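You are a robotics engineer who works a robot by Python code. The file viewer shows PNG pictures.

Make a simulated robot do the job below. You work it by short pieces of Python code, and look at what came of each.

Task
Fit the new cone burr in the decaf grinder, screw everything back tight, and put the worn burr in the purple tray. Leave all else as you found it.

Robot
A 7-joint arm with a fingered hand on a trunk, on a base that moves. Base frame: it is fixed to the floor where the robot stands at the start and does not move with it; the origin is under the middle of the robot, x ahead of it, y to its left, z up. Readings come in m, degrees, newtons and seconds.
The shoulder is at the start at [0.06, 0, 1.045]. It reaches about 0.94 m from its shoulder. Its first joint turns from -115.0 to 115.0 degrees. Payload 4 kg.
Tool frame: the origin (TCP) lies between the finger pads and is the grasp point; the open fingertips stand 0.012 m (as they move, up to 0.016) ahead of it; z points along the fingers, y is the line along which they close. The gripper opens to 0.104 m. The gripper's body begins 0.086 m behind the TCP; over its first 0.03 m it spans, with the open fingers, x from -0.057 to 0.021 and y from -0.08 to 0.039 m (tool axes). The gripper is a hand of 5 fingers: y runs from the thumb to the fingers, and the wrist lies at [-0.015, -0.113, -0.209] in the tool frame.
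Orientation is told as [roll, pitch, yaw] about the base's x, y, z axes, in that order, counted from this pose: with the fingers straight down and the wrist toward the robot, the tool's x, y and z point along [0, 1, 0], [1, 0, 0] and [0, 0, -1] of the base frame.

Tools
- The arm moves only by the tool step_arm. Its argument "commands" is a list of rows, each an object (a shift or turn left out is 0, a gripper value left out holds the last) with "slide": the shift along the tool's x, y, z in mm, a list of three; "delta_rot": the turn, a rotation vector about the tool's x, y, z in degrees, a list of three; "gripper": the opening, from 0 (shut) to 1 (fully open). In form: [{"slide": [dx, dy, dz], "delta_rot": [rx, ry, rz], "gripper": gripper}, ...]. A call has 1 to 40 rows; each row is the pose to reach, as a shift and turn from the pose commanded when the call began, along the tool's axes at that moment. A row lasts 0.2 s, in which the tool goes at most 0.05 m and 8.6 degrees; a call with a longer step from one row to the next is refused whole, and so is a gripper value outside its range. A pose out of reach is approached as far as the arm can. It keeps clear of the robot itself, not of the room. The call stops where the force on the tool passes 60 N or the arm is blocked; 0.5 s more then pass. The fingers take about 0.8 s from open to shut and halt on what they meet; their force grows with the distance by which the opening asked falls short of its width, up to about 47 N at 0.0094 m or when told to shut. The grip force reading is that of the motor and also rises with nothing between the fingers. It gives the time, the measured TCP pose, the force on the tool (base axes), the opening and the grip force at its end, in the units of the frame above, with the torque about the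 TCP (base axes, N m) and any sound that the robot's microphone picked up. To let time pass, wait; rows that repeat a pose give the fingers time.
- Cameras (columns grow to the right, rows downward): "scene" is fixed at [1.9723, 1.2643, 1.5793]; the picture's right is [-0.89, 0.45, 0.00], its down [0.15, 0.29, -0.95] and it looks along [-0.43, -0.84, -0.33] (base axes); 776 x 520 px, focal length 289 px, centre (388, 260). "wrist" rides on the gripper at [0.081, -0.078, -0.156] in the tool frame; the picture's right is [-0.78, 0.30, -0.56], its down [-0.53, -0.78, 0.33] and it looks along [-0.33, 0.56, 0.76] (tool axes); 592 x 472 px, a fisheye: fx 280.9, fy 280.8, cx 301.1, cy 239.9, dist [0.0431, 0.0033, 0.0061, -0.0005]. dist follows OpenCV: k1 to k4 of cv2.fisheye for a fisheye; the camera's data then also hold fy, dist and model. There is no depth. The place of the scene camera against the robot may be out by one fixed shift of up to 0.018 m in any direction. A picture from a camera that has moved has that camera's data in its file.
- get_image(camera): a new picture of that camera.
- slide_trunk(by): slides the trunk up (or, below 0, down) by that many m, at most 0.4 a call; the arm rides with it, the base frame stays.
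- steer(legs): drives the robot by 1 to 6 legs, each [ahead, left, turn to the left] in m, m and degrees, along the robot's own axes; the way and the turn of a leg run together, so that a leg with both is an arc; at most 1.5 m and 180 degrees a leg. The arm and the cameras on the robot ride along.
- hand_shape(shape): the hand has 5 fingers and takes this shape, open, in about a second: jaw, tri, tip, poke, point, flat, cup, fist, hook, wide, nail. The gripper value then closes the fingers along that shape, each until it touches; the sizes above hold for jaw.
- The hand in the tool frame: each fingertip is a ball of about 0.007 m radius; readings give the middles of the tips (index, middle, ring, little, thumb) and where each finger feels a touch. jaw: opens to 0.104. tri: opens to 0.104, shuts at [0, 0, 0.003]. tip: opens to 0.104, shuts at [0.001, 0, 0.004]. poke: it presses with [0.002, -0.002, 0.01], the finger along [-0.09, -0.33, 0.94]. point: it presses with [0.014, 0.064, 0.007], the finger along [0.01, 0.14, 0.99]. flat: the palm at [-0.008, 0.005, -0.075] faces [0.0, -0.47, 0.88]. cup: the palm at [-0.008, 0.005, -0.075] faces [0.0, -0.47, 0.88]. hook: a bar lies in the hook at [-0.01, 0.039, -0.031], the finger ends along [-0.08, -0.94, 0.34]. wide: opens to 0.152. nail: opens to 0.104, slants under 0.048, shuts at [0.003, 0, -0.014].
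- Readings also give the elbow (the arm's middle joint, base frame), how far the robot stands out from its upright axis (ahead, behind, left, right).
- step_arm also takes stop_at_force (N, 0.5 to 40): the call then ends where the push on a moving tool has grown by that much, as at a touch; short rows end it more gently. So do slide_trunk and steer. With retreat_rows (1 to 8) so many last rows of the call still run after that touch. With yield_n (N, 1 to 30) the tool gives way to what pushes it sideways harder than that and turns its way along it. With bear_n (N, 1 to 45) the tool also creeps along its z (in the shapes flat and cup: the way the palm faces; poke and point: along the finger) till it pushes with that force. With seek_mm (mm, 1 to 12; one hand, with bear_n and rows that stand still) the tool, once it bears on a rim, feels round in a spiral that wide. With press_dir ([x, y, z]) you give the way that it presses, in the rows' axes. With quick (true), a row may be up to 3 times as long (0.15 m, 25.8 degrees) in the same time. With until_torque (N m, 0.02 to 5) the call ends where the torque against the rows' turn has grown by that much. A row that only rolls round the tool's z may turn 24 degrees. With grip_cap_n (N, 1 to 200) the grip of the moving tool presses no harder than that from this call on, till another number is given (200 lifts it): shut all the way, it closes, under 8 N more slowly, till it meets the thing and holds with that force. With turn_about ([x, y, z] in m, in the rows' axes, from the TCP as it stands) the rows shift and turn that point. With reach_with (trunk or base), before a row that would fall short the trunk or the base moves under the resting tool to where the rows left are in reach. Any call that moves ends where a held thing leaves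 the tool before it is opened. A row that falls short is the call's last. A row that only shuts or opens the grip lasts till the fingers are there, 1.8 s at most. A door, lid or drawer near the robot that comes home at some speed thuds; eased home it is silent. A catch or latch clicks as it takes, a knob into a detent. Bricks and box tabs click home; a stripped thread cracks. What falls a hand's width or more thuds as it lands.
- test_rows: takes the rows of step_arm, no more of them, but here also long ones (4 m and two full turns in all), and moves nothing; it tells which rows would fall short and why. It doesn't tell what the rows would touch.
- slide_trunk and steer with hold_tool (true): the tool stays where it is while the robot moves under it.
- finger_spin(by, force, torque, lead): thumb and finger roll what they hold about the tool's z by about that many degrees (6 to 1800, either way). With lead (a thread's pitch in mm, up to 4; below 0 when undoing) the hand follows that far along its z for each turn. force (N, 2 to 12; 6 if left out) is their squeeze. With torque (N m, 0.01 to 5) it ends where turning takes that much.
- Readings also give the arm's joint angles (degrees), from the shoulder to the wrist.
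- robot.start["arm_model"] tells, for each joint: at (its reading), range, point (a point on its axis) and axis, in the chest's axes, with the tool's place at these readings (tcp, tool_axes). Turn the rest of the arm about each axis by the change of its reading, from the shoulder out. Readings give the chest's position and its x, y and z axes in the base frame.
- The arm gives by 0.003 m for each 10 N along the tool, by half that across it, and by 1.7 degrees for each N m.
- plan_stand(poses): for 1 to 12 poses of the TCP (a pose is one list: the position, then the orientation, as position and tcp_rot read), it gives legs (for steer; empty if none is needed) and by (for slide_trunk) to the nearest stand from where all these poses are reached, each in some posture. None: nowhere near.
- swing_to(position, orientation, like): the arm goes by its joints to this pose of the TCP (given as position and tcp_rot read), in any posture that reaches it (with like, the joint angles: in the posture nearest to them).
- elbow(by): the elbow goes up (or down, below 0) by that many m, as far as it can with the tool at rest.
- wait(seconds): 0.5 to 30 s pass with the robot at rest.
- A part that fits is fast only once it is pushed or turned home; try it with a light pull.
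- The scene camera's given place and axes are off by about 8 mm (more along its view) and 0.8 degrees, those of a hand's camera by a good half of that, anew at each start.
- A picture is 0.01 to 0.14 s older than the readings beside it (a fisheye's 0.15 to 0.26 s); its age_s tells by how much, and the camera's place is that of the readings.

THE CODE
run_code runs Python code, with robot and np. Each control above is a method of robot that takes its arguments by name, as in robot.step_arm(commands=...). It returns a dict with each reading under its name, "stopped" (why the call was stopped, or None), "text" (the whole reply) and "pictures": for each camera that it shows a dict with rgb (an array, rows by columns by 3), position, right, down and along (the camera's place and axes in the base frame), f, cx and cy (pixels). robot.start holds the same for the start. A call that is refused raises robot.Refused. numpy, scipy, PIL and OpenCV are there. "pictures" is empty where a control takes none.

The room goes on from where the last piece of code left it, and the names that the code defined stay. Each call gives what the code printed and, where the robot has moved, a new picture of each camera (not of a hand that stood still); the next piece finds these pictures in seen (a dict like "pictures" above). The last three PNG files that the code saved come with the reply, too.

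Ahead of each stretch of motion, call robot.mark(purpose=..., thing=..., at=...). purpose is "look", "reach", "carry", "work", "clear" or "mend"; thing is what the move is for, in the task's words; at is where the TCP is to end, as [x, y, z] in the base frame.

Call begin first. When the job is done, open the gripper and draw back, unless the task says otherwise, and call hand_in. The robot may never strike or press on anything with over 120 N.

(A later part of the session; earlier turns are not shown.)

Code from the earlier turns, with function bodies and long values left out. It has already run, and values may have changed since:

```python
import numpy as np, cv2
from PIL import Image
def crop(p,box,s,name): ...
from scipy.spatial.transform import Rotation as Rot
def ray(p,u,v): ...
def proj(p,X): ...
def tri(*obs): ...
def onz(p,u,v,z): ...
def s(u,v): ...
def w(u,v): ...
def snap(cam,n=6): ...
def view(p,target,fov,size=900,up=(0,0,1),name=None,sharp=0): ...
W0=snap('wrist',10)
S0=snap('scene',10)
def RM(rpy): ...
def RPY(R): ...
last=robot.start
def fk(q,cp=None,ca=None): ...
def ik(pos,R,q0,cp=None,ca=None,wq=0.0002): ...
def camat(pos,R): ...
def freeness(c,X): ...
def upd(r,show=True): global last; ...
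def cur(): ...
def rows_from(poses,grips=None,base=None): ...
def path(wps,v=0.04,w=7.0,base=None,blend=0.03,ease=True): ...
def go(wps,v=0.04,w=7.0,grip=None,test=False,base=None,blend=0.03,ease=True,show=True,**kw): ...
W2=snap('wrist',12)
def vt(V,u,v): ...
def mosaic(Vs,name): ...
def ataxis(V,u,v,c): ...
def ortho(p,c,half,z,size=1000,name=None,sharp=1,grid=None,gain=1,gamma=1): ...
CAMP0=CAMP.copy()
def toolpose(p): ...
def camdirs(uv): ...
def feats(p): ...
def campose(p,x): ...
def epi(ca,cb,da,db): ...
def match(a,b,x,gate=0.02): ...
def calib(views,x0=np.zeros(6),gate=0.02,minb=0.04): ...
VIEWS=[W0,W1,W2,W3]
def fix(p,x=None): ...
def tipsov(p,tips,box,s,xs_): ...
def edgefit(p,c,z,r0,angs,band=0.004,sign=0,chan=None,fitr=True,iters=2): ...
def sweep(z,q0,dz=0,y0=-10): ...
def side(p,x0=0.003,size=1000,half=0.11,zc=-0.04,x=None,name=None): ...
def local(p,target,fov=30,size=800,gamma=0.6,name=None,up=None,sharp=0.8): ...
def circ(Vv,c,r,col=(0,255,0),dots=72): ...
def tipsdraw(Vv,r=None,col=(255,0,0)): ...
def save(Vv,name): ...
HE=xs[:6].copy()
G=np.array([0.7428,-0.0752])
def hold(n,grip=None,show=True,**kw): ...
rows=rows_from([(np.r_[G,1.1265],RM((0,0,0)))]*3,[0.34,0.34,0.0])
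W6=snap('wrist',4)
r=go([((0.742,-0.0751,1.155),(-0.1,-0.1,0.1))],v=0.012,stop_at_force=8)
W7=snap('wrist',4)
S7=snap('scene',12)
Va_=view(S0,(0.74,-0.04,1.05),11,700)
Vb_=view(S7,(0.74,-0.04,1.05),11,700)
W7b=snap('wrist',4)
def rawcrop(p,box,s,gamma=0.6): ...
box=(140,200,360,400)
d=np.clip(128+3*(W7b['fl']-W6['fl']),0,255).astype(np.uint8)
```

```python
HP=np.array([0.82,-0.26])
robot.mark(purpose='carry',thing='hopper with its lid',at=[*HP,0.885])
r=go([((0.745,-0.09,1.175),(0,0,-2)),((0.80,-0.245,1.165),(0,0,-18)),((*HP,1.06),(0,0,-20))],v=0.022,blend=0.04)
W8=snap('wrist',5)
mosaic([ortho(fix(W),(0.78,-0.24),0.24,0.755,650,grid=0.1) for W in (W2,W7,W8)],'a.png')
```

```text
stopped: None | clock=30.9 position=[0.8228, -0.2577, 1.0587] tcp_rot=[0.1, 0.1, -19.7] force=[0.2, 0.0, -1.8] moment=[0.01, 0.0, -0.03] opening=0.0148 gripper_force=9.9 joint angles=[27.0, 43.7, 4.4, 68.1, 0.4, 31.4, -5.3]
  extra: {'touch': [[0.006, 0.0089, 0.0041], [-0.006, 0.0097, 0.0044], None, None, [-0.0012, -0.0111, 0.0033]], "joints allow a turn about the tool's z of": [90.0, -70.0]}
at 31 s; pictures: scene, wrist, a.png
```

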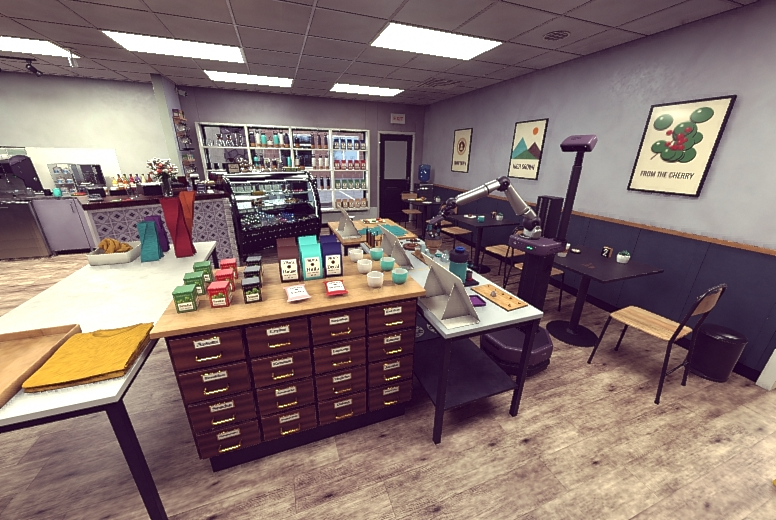

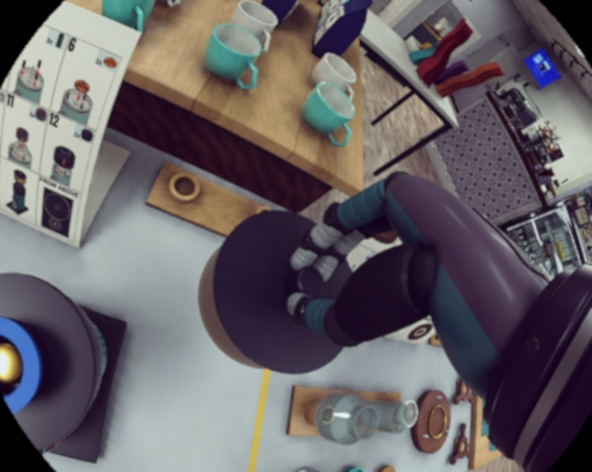

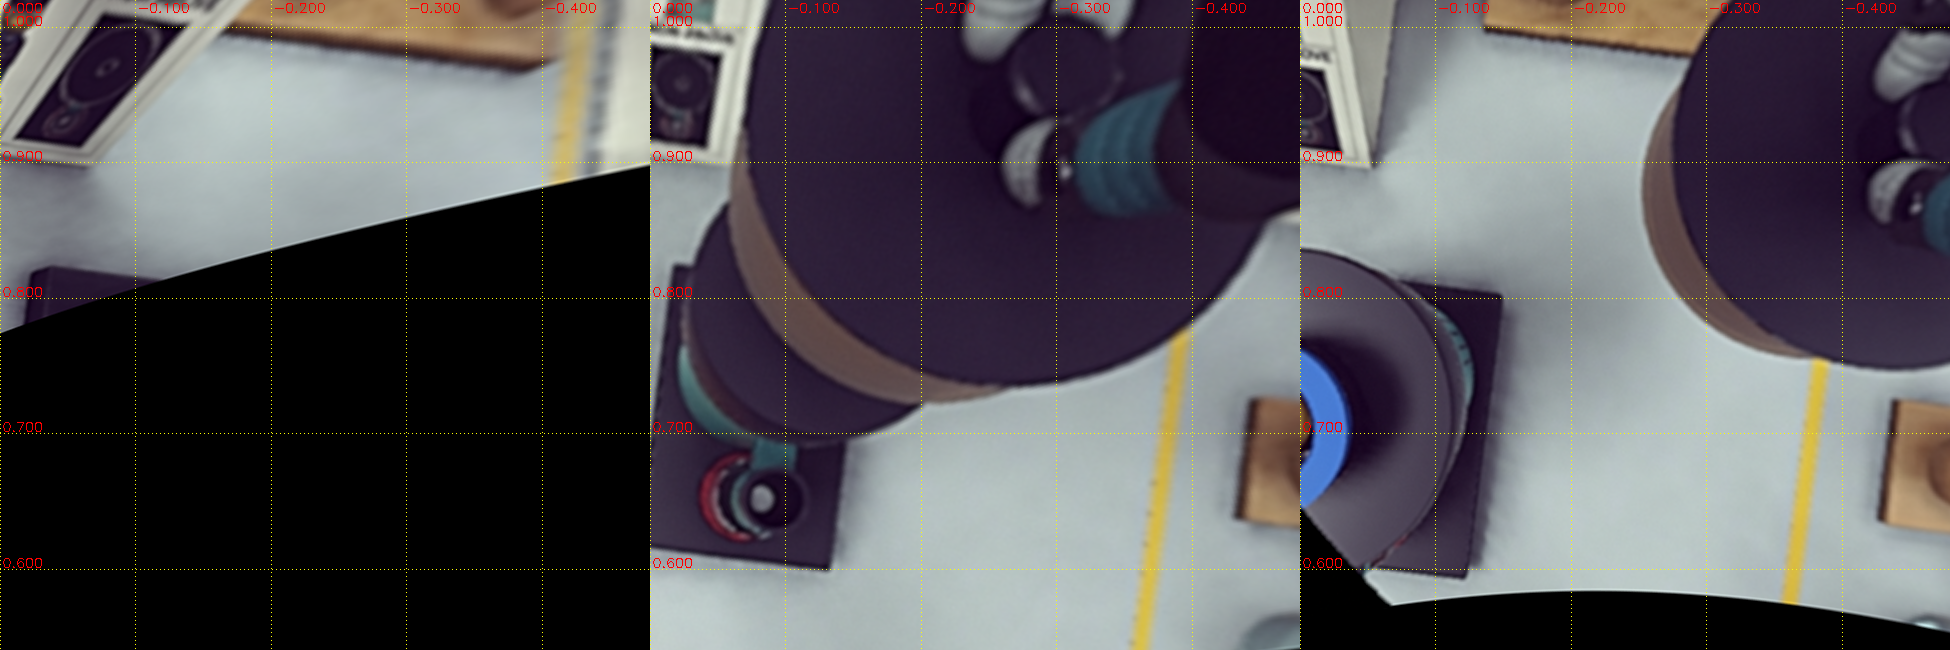

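```python
HP=np.array([0.81,-0.275]);HY=10
robot.mark(purpose='carry',thing='hopper with its lid',at=[*HP,0.883])
r=go([((*HP,0.97),(0,0,HY)),((*HP,0.90),(0,0,HY))],v=0.022,w=5)
r=go([((*HP,0.87),(0,0,HY))],v=0.003,ease=False,stop_at_force=2.5)
print(r['text'])
```

```text
stopped: None | clock=33.5 position=[0.8069, -0.2775, 0.8999] tcp_rot=[0.2, 0.1, 9.7] force=[0.0, -0.5, -2.0] moment=[0.0, 0.0, 0.01] opening=0.0149 gripper_force=9.9 joint angles=[46.8, 64.8, 29.4, 64.2, 1.8, 28.2, -50.5]
  extra: {'touch': [[0.0052, 0.0088, 0.003], [-0.0063, 0.0085, 0.0037], None, None, [0.0001, -0.0106, 0.0023]], "joints allow a turn about the tool's z of": [130.0, -50.0]}
stopped: stopped in row 5: the force on the tool changed by as much as was asked; the commanded pose now lies on the row's line, as far along as the tool got | clock=35.2 position=[0.8089, -0.2757, 0.8921] tcp_rot=[0.3, 0.1, 9.6] force=[-0.5, 0.3, -2.2] moment=[-0.01, -0.03, 0.0] opening=0.0156 gripper_force=10.2 joint angles=[46.5, 65.8, 29.3, 63.6, 1.7, 27.7, -50.7]
  extra: {'touch': [[0.0059, 0.0093, 0.0043], [-0.007, 0.0086, 0.0036], None, None, [-0.0003, -0.0115, 0.0024]], "joints allow a turn about the tool's z of": [130.0, -50.0], 'stopped in row 5': "the force on the tool changed by as much as was asked; the commanded pose now lies on the row's line, as far along as the tool got"}
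clock: 35.2
position: [0.8089, -0.2757, 0.8921]
tcp_rot: [0.3, 0.1, 9.6]
force: [-0.5, 0.3, -2.2]
moment: [-0.01, -0.03, 0.0]
opening: 0.0156
gripper_force: 10.2
shape: tri
fingertips: [[0.0081, 0.0128, 0.0049], [-0.009, 0.0138, 0.0031], [-0.0257, -0.0035, -0.0662], [-0.0372, -0.005, -0.0692], [0.0002, -0.0165, 0.0031]]
touch: [[0.0059, 0.0093, 0.0043], [-0.007, 0.0086, 0.0036], -, -, [-0.0003, -0.0115, 0.0024]]
joint angles: [46.5, 65.8, 29.3, 63.6, 1.7, 27.7, -50.7]
elbow: [0.413, -0.2314, 1.2897]
joints allow a turn about the tool's z of: [130.0, -50.0]
trunk travel left (down, up): [-0.725, 0.265]
robot x, y, heading: [0.131, 0.0033, -0.1]
stands out: [0.733, 0.276, 0.276, 0.369]
chest position: [0.1342, -0.0016, 1.145]
chest axes: [[1.0, 0.0008, -0.0019], [-0.0008, 1.0, 0.0007], [0.0019, -0.0007, 1.0]]
stopped in row 5: the force on the tool changed by as much as was asked; the commanded pose now lies on the row's line, as far along as the tool got
at 35 s; pictures: scene, wrist
```

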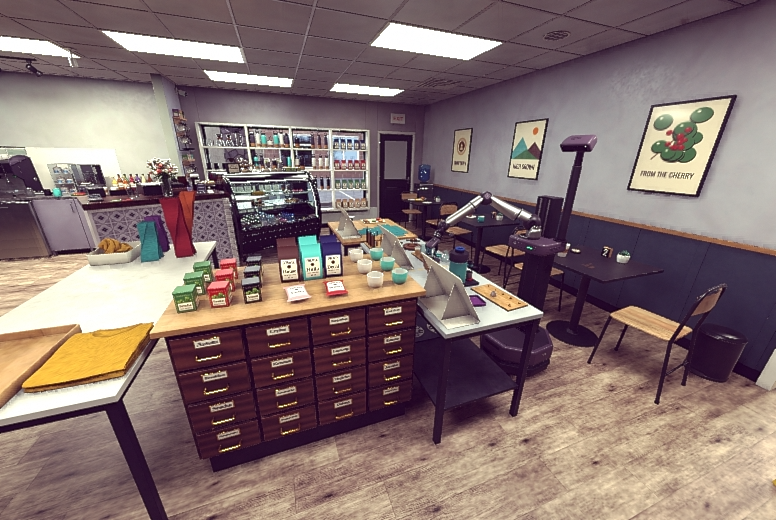

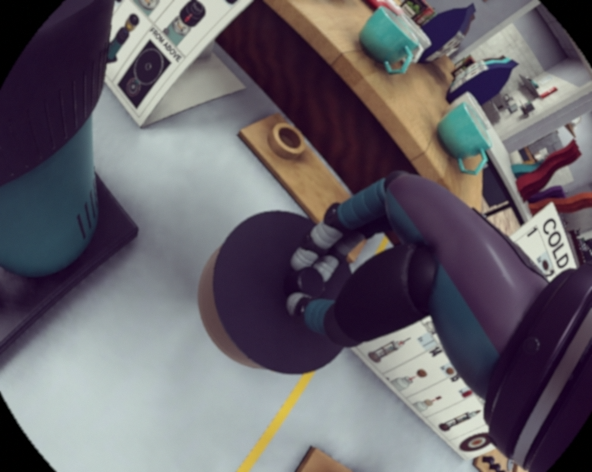

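```python
r=hold(6,bear_n=1.5)
```

```text
stopped: None | clock=36.5 position=[0.809, -0.276, 0.892] tcp_rot=[0.3, 0.0, 9.6] force=[1.0, -0.5, -1.2] moment=[0.05, 0.0, 0.02] opening=0.0156 gripper_force=9.7 joint angles=[46.5, 65.9, 29.3, 63.6, 1.7, 27.7, -50.8]
  extra: {'mean force': [-0.12, 0.43, -0.82], 'touch': [[0.0059, 0.0084, 0.0036], [-0.0065, 0.0085, 0.0041], None, None, [-0.0006, -0.0116, 0.0028]], "joints allow a turn about the tool's z of": [130.0, -50.0]}
at 37 s; pictures: scene, wrist
```

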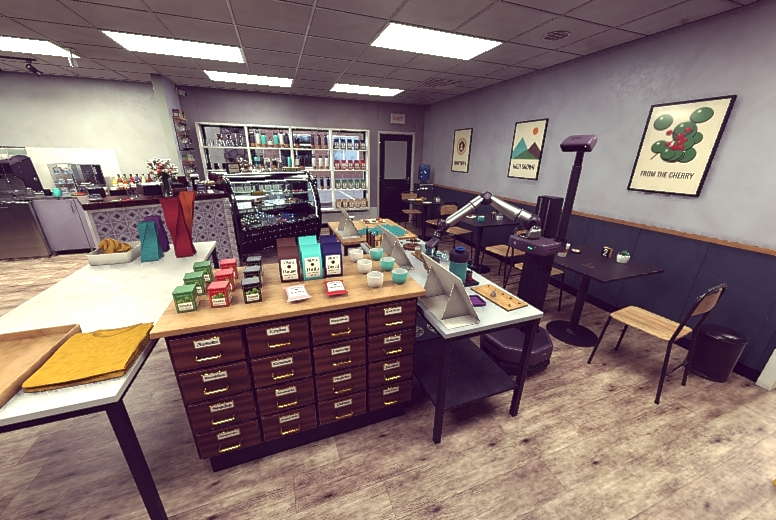

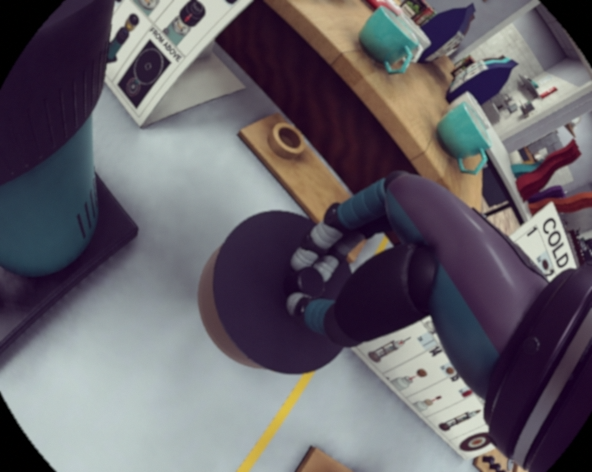

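```python
W9=snap('wrist',4);HOPP=cur();HOPT=r['touch']
robot.mark(purpose='clear',thing='hopper with its lid',at=[*HP,0.95])
r=hold(3,grip=0.33)
W10=snap('wrist',4)
d=np.clip(128+3*(W10['fl']-W9['fl']),0,255).astype(np.uint8);box=(170,190,380,390)
mosaic([rawcrop(W9,box,3),rawcrop(W10,box,3),rawcrop({'rgb':d},box,3,1)],'b.png')
```

```text
stopped: None | clock=38.2 position=[0.8092, -0.2767, 0.8899] tcp_rot=[0.3, 0.0, 9.6] force=[-0.5, 0.0, -0.6] moment=[0.01, 0.02, 0.02] opening=0.0343 gripper_force=0.0 joint angles=[46.5, 66.0, 29.3, 63.5, 1.7, 27.6, -50.8]
  extra: {'mean force': [-0.02, -0.02, 0.04], "joints allow a turn about the tool's z of": [130.0, -50.0]}
at 38 s; pictures: scene, wrist, b.png
```

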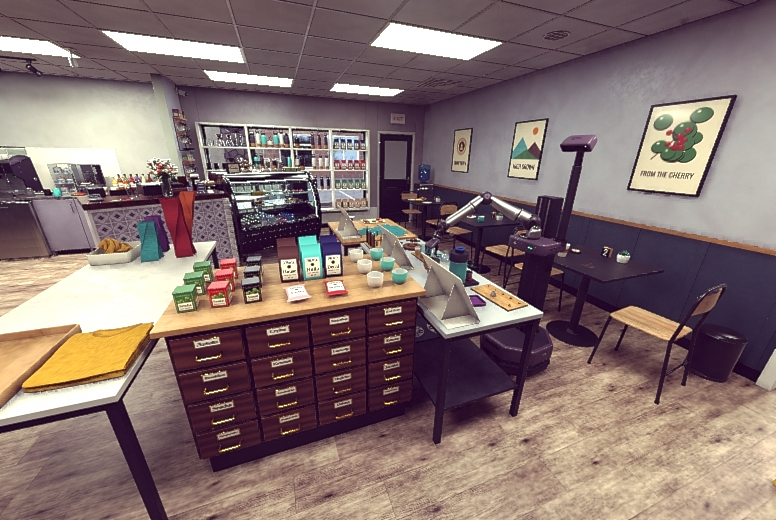

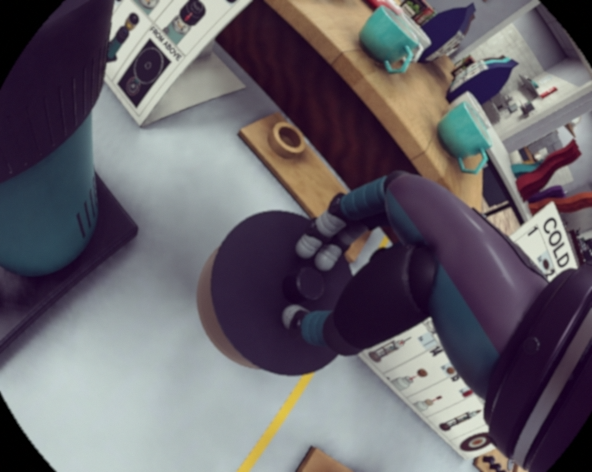

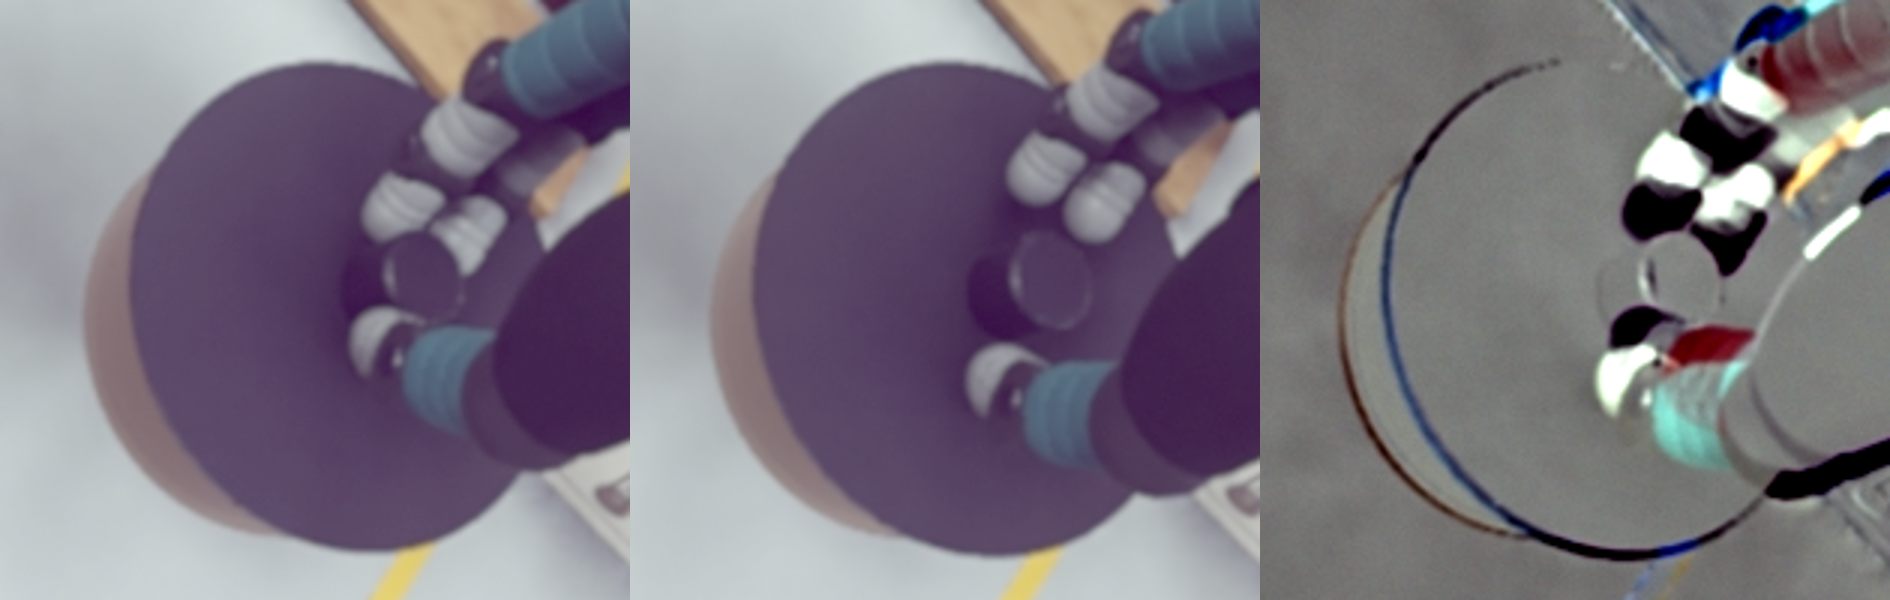

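```python
G=np.array([0.7415,-0.0752])
robot.mark(purpose='reach',thing='grinder collar',at=[*G,1.06])
p0,_=cur()
r=go([((p0[0],p0[1],0.96),(0,0,HY)),((0.80,-0.25,1.07),(0,0,0)),((*G,1.075),(0,0,-50))],v=0.04,blend=0.04,grip=(0.33,1.0,0.3))
r=upd(robot.hand_shape(shape='wide'),False)
W11=snap('wrist',6);VIEWS+= [W8,W11]
Vv=local(W11,(*G,0.97),50,1000,name='a.png')
_=local(W10,(*G,0.93),75,1000,name='b.png')
```

```text
stopped: None | clock=41.6 position=[0.7399, -0.0739, 1.0772] tcp_rot=[0.1, -0.5, -49.9] force=[0.9, 0.2, -0.4] moment=[-0.02, 0.01, 0.01] opening=0.0948 gripper_force=0.1 joint angles=[-25.0, 29.8, -33.1, 93.1, -19.5, 36.9, 62.3]
  extra: {"joints allow a turn about the tool's z of": [100.0, -180.0]}
at 43 s; pictures: scene, wrist, a.png, b.png
```

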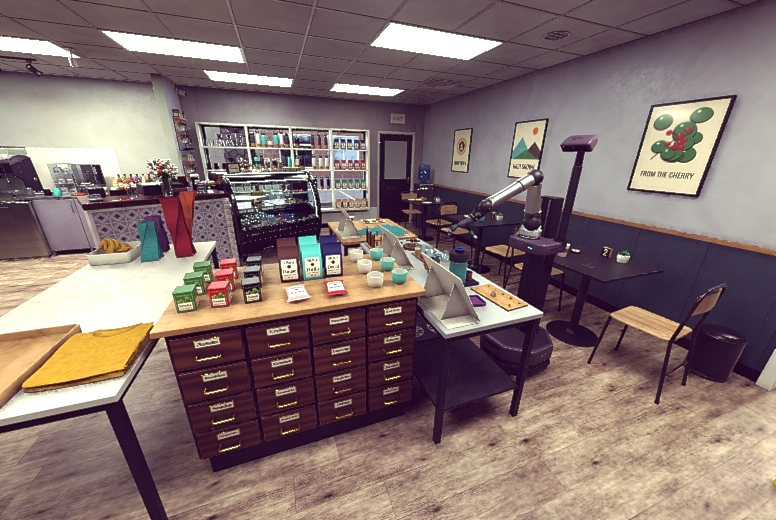

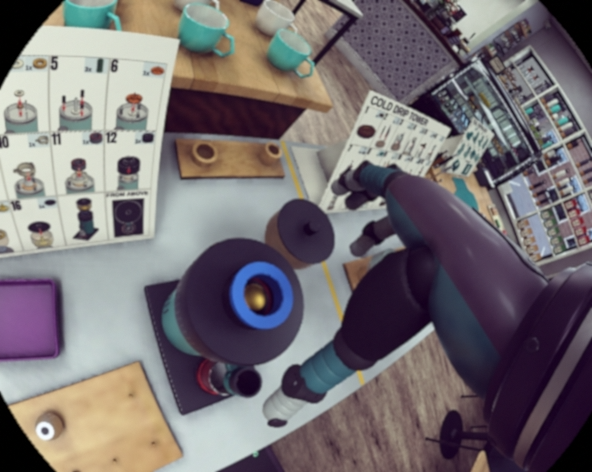

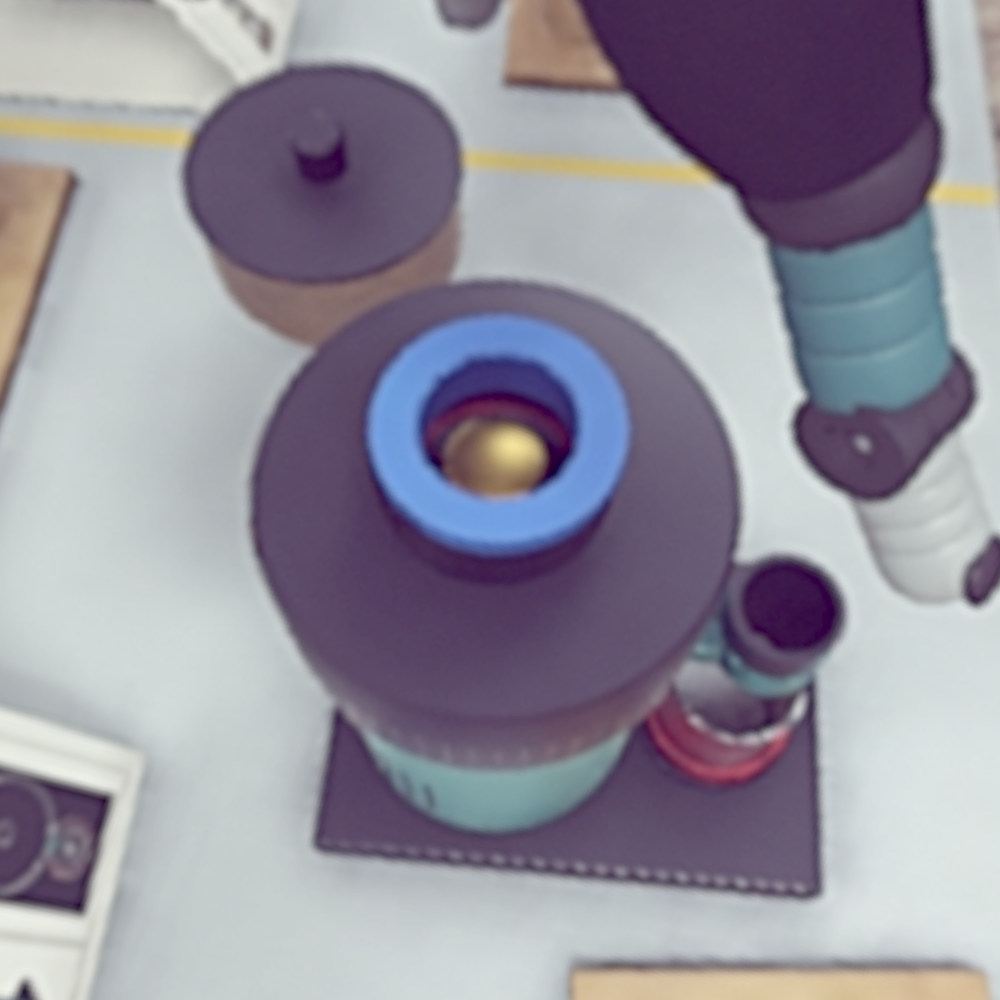

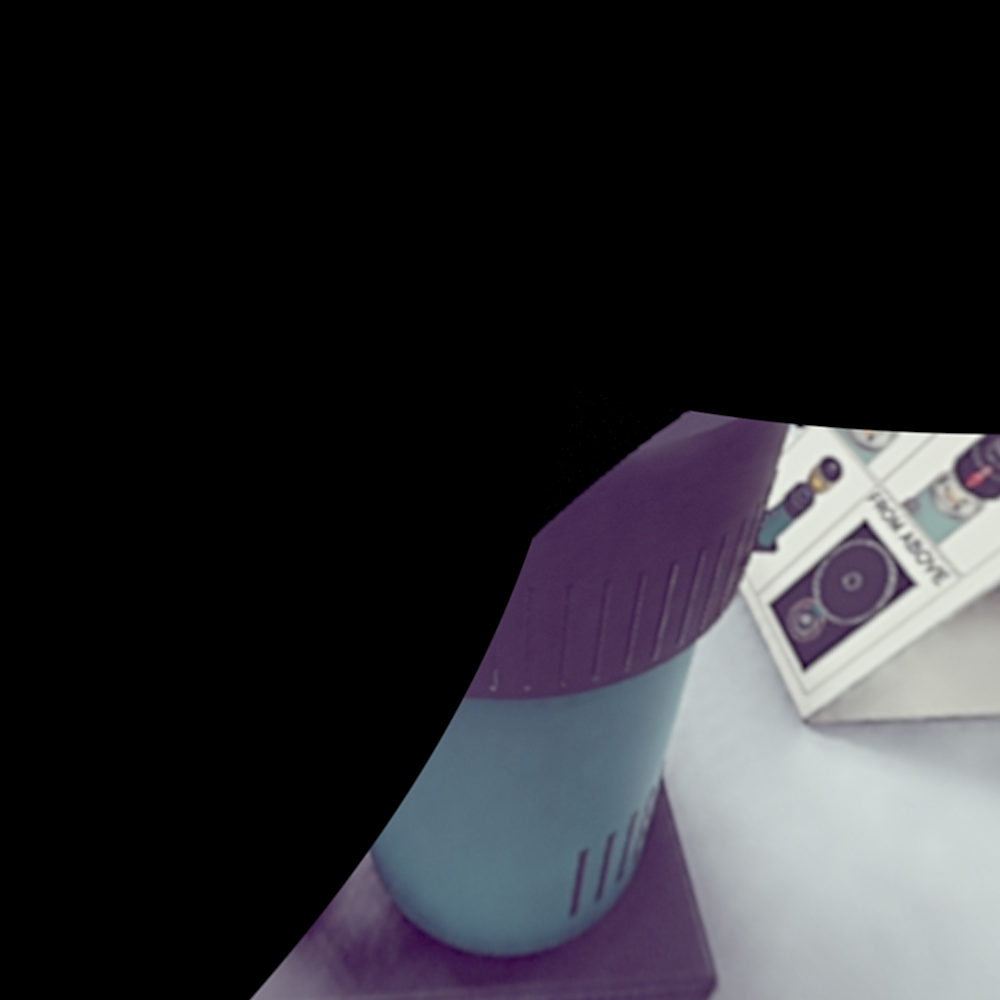

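```python
xs=calib(VIEWS,HE);HE=xs[:6].copy()
print((xs[6:].reshape(-1,6)*[1000,1000,1000,57.3,57.3,57.3]).round(2))
BL=(-1,0,1)
for z in (1.006,1.010,1.014,1.018):
    print(z,'gasket out',edgefit(fix(W11),G,z,0.028,np.r_[0:360:6],band=0.003,chan=BL,sign=-1),'in',edgefit(fix(W11),G,z,0.0175,np.r_[0:360:6],band=0.003,chan=(0,1,0),sign=1),'W8',edgefit(fix(W8),G,z,0.028,np.r_[-130:-20:4],band=0.005,chan=BL,sign=-1,fitr=False))
for z in (0.978,0.982,0.986,0.990):
    print(z,'collar',edgefit(fix(W11),G,z,0.059,np.r_[-150:-100:4,-45:20:4],band=0.003,sign=1))
Va=view(fix(W0),(*G,1.0),16,800,sharp=1);Va['rgb']=(255*(Va['rgb']/255.)**0.6).astype(np.uint8)
for z,rr in [(1.112,0.0585),(1.012,0.028),(0.985,0.059),(0.93,0.061)]: circ(Va,(*G,z),rr)
save(Va,'a.png')
Vv=local(W11,(*G,0.97),50,1000)
for z,rr in [(1.012,0.028),(0.985,0.059),(0.93,0.061)]: circ(Vv,(*G,z),rr)
save(Vv,'b.png')
```

```text
[(1, 0, 250), (2, 0, 93), (2, 1, 115), (3, 0, 135), (3, 1, 191), (3, 2, 235), (4, 0, 250), (4, 1, 250), (4, 2, 230), (4, 3, 250), (5, 0, 217), (5, 1, 250), (5, 2, 250), (5, 3, 250), (5, 4, 250), (6, 0, 45), (6, 1, 61), (6, 2, 56), (6, 3, 245), (6, 4, 171), (6, 5, 197), (7, 0, 54), (7, 1, 65), (7, 2, 191), (7, 3, 250), (7, 4, 188), (7, 5, 219), (7, 6, 250)]
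mm [-2.0337 -4.2498  9.882 ] deg [-0.0263  0.1325 -0.3305] sd [0.654  0.5623 0.9198] [0.0493 0.0467 0.0493] med 0.28809934241853274
[[ 0.06 -0.24  0.16 -0.01 -0.04 -0.01]
 [ 0.3  -0.22 -0.16 -0.02 -0.02  0.09]
 [ 0.77  0.05 -0.26  0.12  0.03  0.03]
 [-0.77 -0.04 -0.16 -0.01 -0.01 -0.06]
 [-0.17 -0.37  0.63 -0.03 -0.01 -0.06]
 [-0.42  1.4   0.91  0.    0.02 -0.02]
 [-0.27 -0.89 -0.69 -0.05  0.05  0.02]
 [ 0.5   0.3  -0.42  0.    0.02  0.07]]
1.006 gasket out (array([ 0.7414, -0.077 ]), np.float64(0.03022), 0.00035) in (array([ 0.7414, -0.0775]), np.float64(0.01863), 0.00025) W8 (array([ 0.7423, -0.0752]), 0.028, 0.00017)
1.01 gasket out (array([ 0.7416, -0.0748]), np.float64(0.02959), 0.00028) in (array([ 0.7416, -0.0752]), np.float64(0.01828), 0.0003) W8 (array([ 0.7427, -0.0761]), 0.028, 0.00015)
1.014 gasket out (array([ 0.7417, -0.0726]), np.float64(0.02904), 0.00029) in (array([ 0.7417, -0.0729]), np.float64(0.01795), 0.00028) W8 (array([ 0.7432, -0.0771]), 0.028, 0.0001)
1.018 gasket out (array([ 0.7418, -0.0705]), np.float64(0.02839), 0.00029) in (array([ 0.7416, -0.0708]), np.float64(0.01758), 0.00026) W8 (array([ 0.7436, -0.0781]), 0.028, 7e-05)
0.978 collar (array([ 0.7423, -0.0767]), np.float64(0.06197), 0.00018)
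0.982 collar (array([ 0.7425, -0.075 ]), np.float64(0.06079), 0.00021)
0.986 collar (array([ 0.7425, -0.073 ]), np.float64(0.05983), 0.00022)
0.99 collar (array([ 0.7424, -0.0709]), np.float64(0.0588), 0.00026)
at 43 s; pictures: a.png, b.png
```

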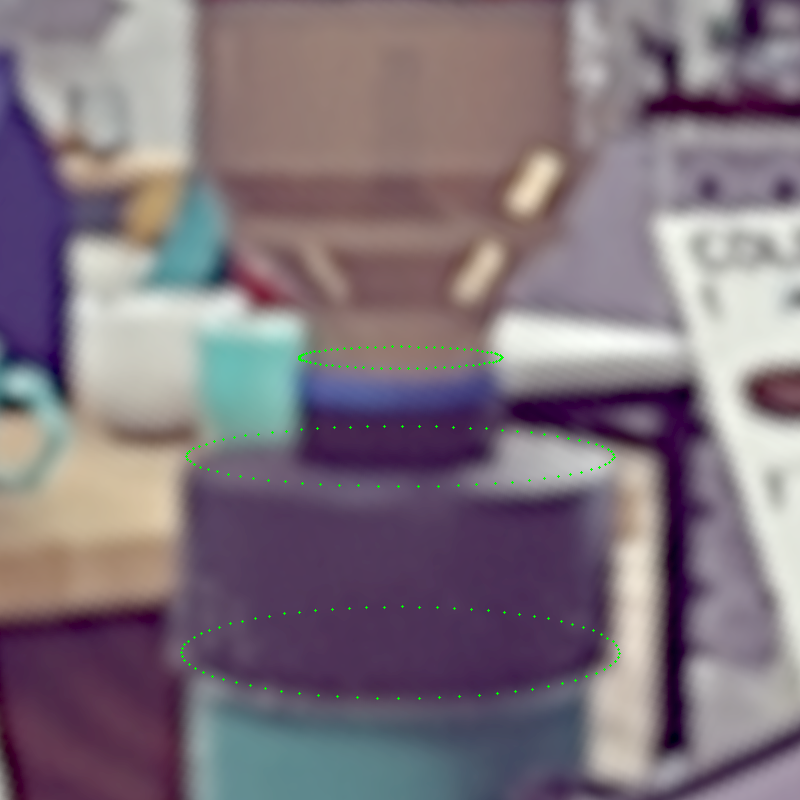

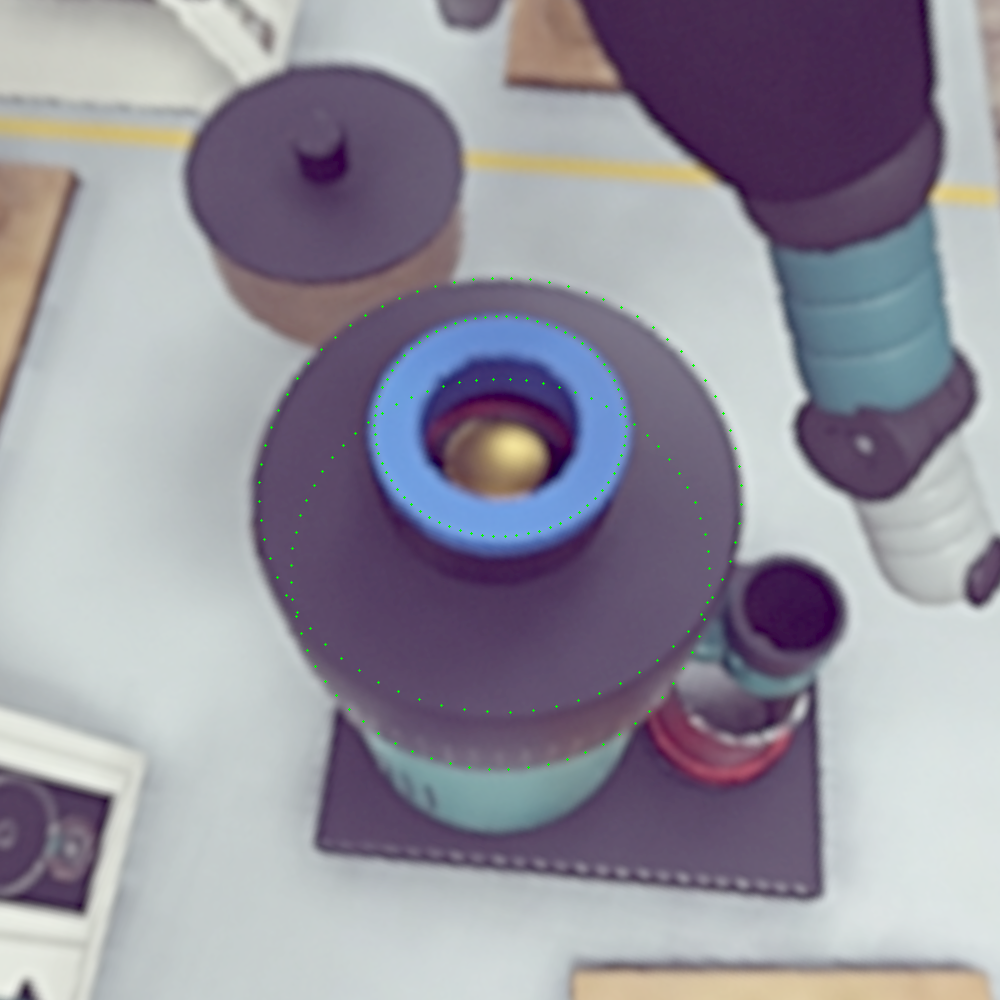

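```python
print(last['position'],last['tcp_rot'],toolpose(W11)[0],RPY(toolpose(W11)[1]))
g_=robot.get_image(camera='wrist');print({k:v for k,v in g_.items() if k not in('pictures','rgb')})
G=np.array([0.742,-0.0752])
CO=np.array([-0.005,0,0])
def about(yaw,z,c=None,off=None):
    R=RM((0,0,yaw));c=G if c is None else c;off=CO if off is None else off
    return (np.r_[c,z]-R@off,R)
wps=[about(-70,1.02),about(-70,0.972)]+[about(y,0.972) for y in range(-50,91,20)]
print(robot.test_rows(commands=rows_from(wps))['text'])
q=last['joint angles']
for p,R in wps:
    q,e=ik(p,R,q);print(RPY(R)[2].round(),q.round(),round(e,4),fk(q)[2][3],fk(q)[2][5],p+R@CAMP0)
```

```text
[0.7393, -0.0723, 1.077] [0.2, -0.4, -49.8] [ 0.7387 -0.0726  1.0764] [  0.1544  -0.4521 -49.7821]
{'stopped': None, 'text': 'taken', 'taken': ''}
every row is in reach
fingertips at the last pose, as now bent (base frame): [[0.731, 0.005, 0.983], [0.748, 0.005, 0.982], [0.765, -0.003, 0.981], [0.783, -0.008, 0.998], [0.739, -0.16, 0.985]]
-70.0 [-28.  42. -37.  87. -15.  45.  81.] 0.0 [0.4016 0.1108 1.4032] [0.6938 0.0278 1.2293] [0.7971 0.0272 1.1752]
-70.0 [-28.  48. -37.  88. -15.  40.  84.] 0.0 [0.4217 0.1195 1.3814] [0.6938 0.0278 1.1813] [0.7971 0.0272 1.1272]
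-50.0 [-24.  42. -32.  96. -21.  25.  71.] 0.0 [0.4075 0.0926 1.4057] [0.6615 0.0051 1.1813] [0.7588 0.0399 1.1272]
-30.0 [-11.  37. -19. 100. -27.  13.  53.] 0.0001 [0.398  0.0402 1.4261] [ 0.6388 -0.0273  1.1812] [0.7184 0.0387 1.1272]
-10.0 [ 14.  35.   7. 102. -32.   8.  31.] 0.0002 [ 0.3864 -0.0478  1.4333] [ 0.6286 -0.0654  1.1812] [0.6809 0.0237 1.1272]
10.0 [ 41.  42.  38.  99. -34.  13.   3.] 0.0002 [ 0.3686 -0.1549  1.406 ] [ 0.6321 -0.1048  1.1812] [ 0.6507 -0.0031  1.1272]
30.0 [ 55.  54.  57.  94. -34.  26. -25.] 0.0001 [ 0.3562 -0.2342  1.3489] [ 0.6488 -0.1406  1.1812] [ 0.6316 -0.0387  1.1272]
50.0 [ 58.  65.  67.  86. -33.  42. -49.] 0.0001 [ 0.3612 -0.2692  1.2944] [ 0.6767 -0.1685  1.1812] [ 0.6258 -0.0786  1.1272]
70.0 [ 55.  71.  71.  76. -32.  59. -68.] 0.0001 [ 0.3823 -0.2735  1.2564] [ 0.7126 -0.1852  1.1812] [ 0.6339 -0.1182  1.1272]
90.0 [ 50.  76.  73.  65. -32.  76. -86.] 0.0001 [ 0.4129 -0.2589  1.2323] [ 0.7519 -0.1886  1.1812] [ 0.6552 -0.1526  1.1272]
at 43 s; pictures: scene, wrist
```

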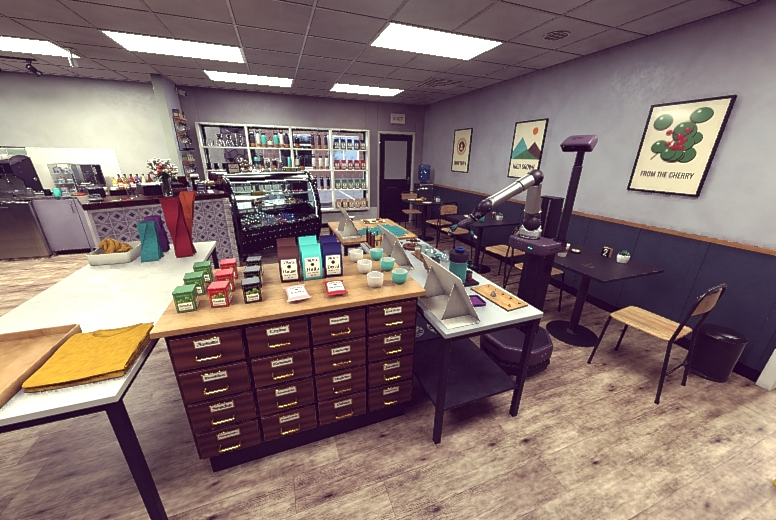

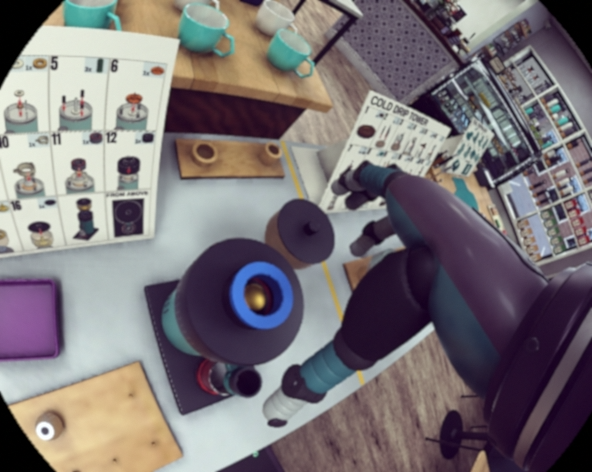

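```python
robot.mark(purpose='reach',thing='grinder collar',at=[*G,0.972])
r=go([about(-70,1.02),about(-70,0.985)],v=0.025,w=6)
r=go([about(-70,0.972)],v=0.006,grip=0.92,stop_at_force=5)
print(about(-70,0.972)[0],r['fingertips'])
W12=snap('wrist',4);Vv=local(W12,(*G,0.98),70,900);tipsdraw(Vv);circ(Vv,(*G,0.982),0.0605);save(Vv,'a.png')
```

```text
stopped: None | clock=45.2 position=[0.7483, -0.0764, 0.9819] tcp_rot=[-0.2, -0.2, -69.9] force=[0.0, 0.8, -0.8] moment=[0.02, -0.02, -0.01] opening=0.1511 gripper_force=0.0 joint angles=[-27.5, 46.5, -37.0, 87.6, -14.3, 41.4, 82.7]
  extra: {"joints allow a turn about the tool's z of": [100.0, -220.0]}
stopped: None | clock=46.4 position=[0.7469, -0.073, 0.9734] tcp_rot=[-0.2, 0.3, -70.0] force=[-0.3, 0.6, 0.2] moment=[-0.01, 0.04, -0.04] opening=0.1405 gripper_force=0.1 joint angles=[-27.8, 47.2, -36.8, 88.2, -13.9, 40.3, 83.5]
  extra: {"joints allow a turn about the tool's z of": [110.0, -220.0]}
[ 0.7467 -0.0735  0.972 ] [[0.0064, 0.0746, -0.0087], [-0.0112, 0.0766, -0.0075], [-0.0276, 0.0765, -0.0105], [-0.0447, 0.0728, -0.0328], [0.0006, -0.0774, -0.0089]]
at 46 s; pictures: scene, wrist, a.png
```

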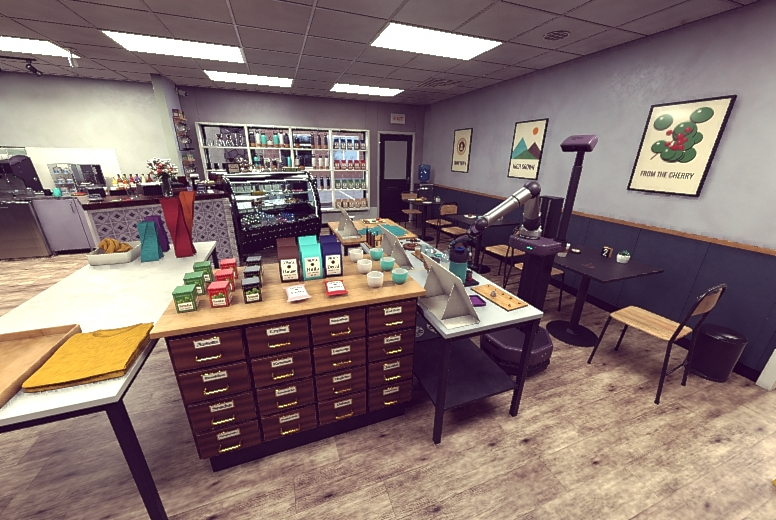

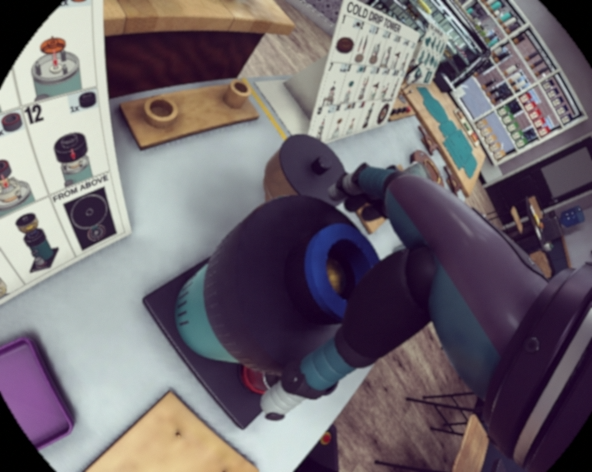

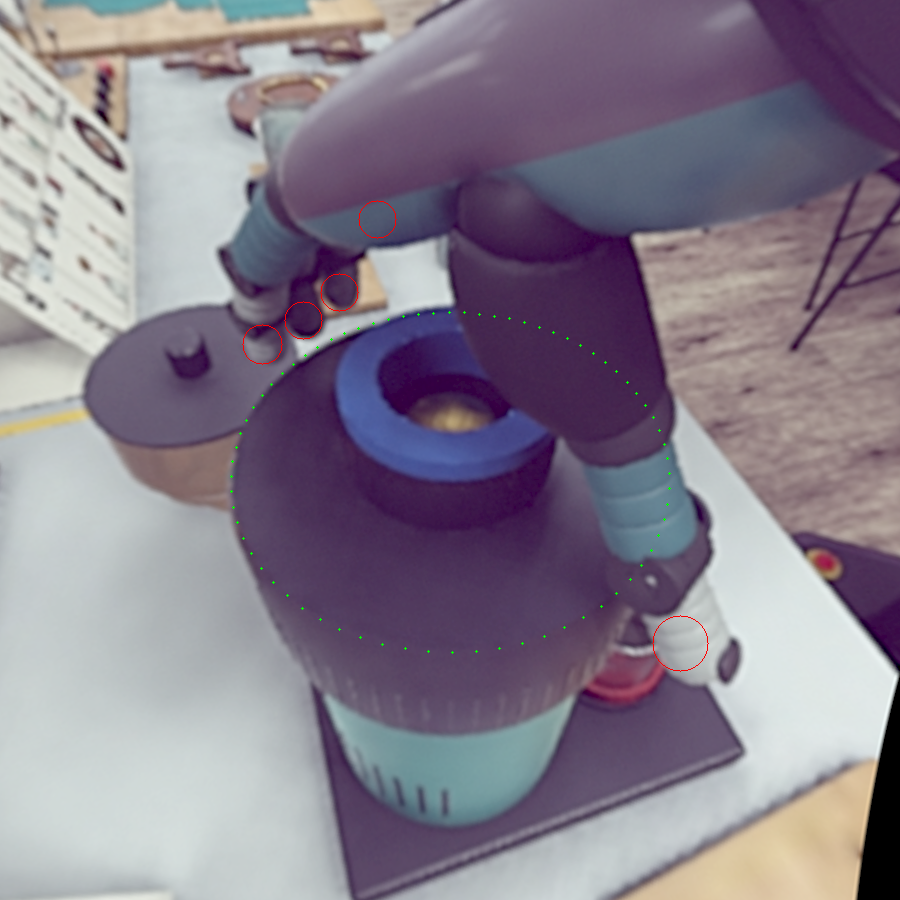

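```python
rows=rows_from([about(-70,0.9695)]*4,[0.88,0.0,0.0,0.0])
r=upd(robot.step_arm(commands=rows,grip_cap_n=25));print(r['fingertips'])
W13=snap('wrist',4);Vv=local(W13,(*G,0.98),70,900);tipsdraw(Vv);circ(Vv,(*G,0.982),0.0605);save(Vv,'a.png')
```

```text
stopped: None | clock=48.4 position=[0.7445, -0.0733, 0.9696] tcp_rot=[0.3, -0.3, -69.8] force=[-0.6, -2.3, 2.1] moment=[-0.12, -0.11, 0.13] opening=0.1197 gripper_force=25.3 joint angles=[-28.5, 47.6, -37.4, 89.0, -14.3, 39.1, 84.5]
  extra: {'mean force': [0.37, -2.13, 1.73], 'touch': [[0.0061, 0.0632, -0.0082], [-0.0091, 0.0635, -0.0025], [-0.0256, 0.059, -0.0036], None, [0.0, -0.0592, -0.0089]], "joints allow a turn about the tool's z of": [110.0, -240.0]}
[[0.0061, 0.0679, -0.0019], [-0.0113, 0.0678, -0.0024], [-0.0284, 0.0641, -0.0019], [-0.0447, 0.0588, -0.0211], [-0.0011, -0.064, -0.0023]]
at 48 s; pictures: scene, wrist, a.png
```

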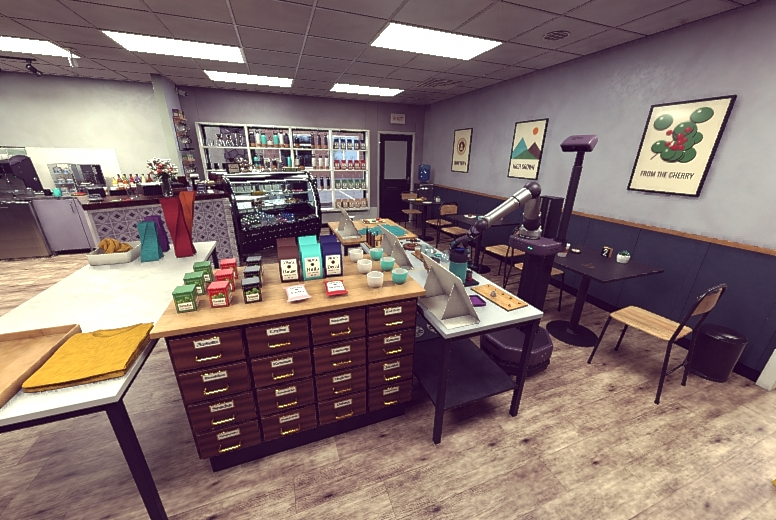

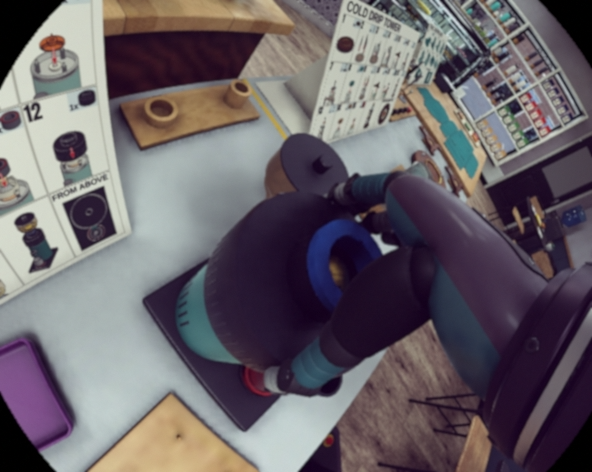

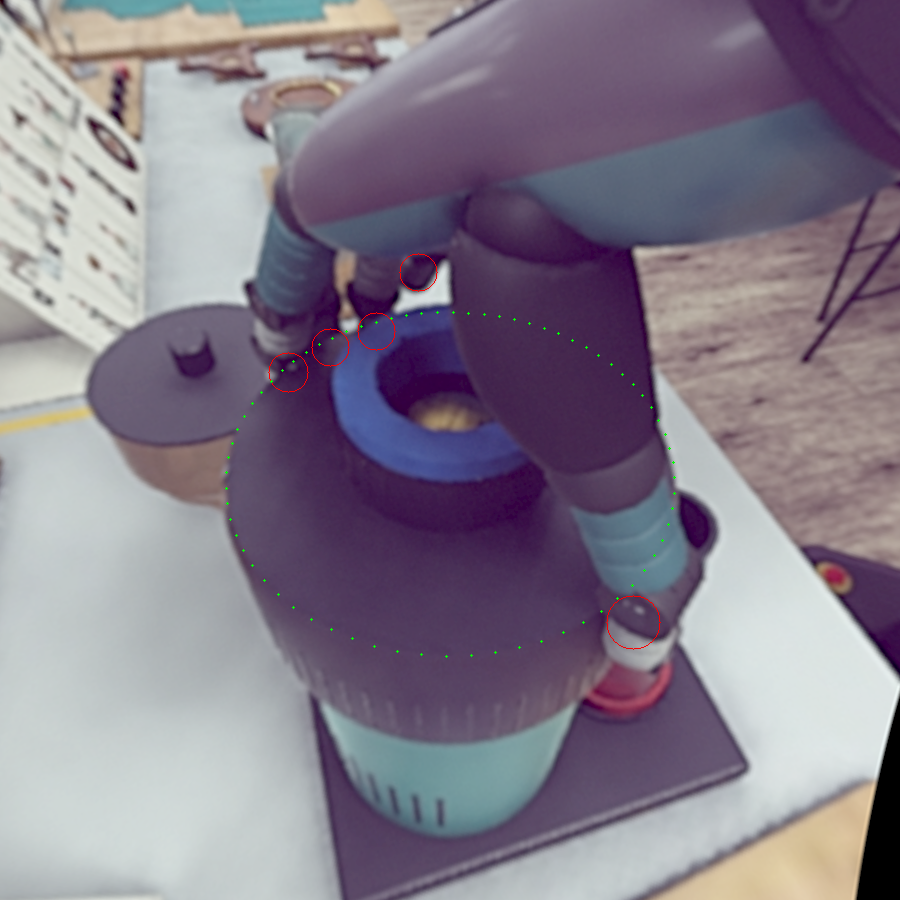

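```python
G=np.array([0.7417,-0.0756])
def turnposes(angs,dzs,c=None,base=None):
    p0,Rc=cur() if base is None else base;c=np.r_[G if c is None else c,0];out=[]
    for a,dz in zip(angs,dzs):
        Q=Rot.from_euler('z',a,degrees=True).as_matrix()
        out.append((c+Q@(p0-c)+[0,0,dz],Q@Rc))
    return out
def ramp(total,step):
    T=abs(total)/step;N=max(int(np.ceil(T)),1)
    f=lambda N:np.minimum(np.minimum((np.arange(N)+1)/3.0,(N-np.arange(N))/3.0),1.0)
    while f(N).sum()<T: N+=1
    return np.cumsum(f(N))/f(N).sum()
robot.mark(purpose='work',thing='grinder collar',at=[*G,0.97])
s_=ramp(24,3)
r=upd(robot.step_arm(commands=rows_from(turnposes(24*s_,0.0003*s_)),until_torque=1.8))
W14=snap('wrist',4)
mosaic([ortho(fix(W),(0.72,-0.06),0.16,0.772,700,grid=0.05,gamma=0.6) for W in (W13,W14)],'a.png')
```

```text
stopped: None | clock=50.9 position=[0.7447, -0.0713, 0.9706] tcp_rot=[0.2, -0.3, -46.5] force=[-3.2, -1.5, 5.1] moment=[-0.04, -0.09, -0.05] opening=0.1167 gripper_force=25.2 joint angles=[-22.9, 41.1, -31.3, 97.2, -20.3, 21.5, 66.9]
  extra: {'touch': [[0.0056, 0.062, -0.0077], [-0.0085, 0.0643, -0.0015], [-0.0266, 0.0586, -0.004], None, [-0.0019, -0.0586, -0.0083]], "joints allow a turn about the tool's z of": [140.0, -220.0]}
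at 51 s; pictures: scene, wrist, a.png
```

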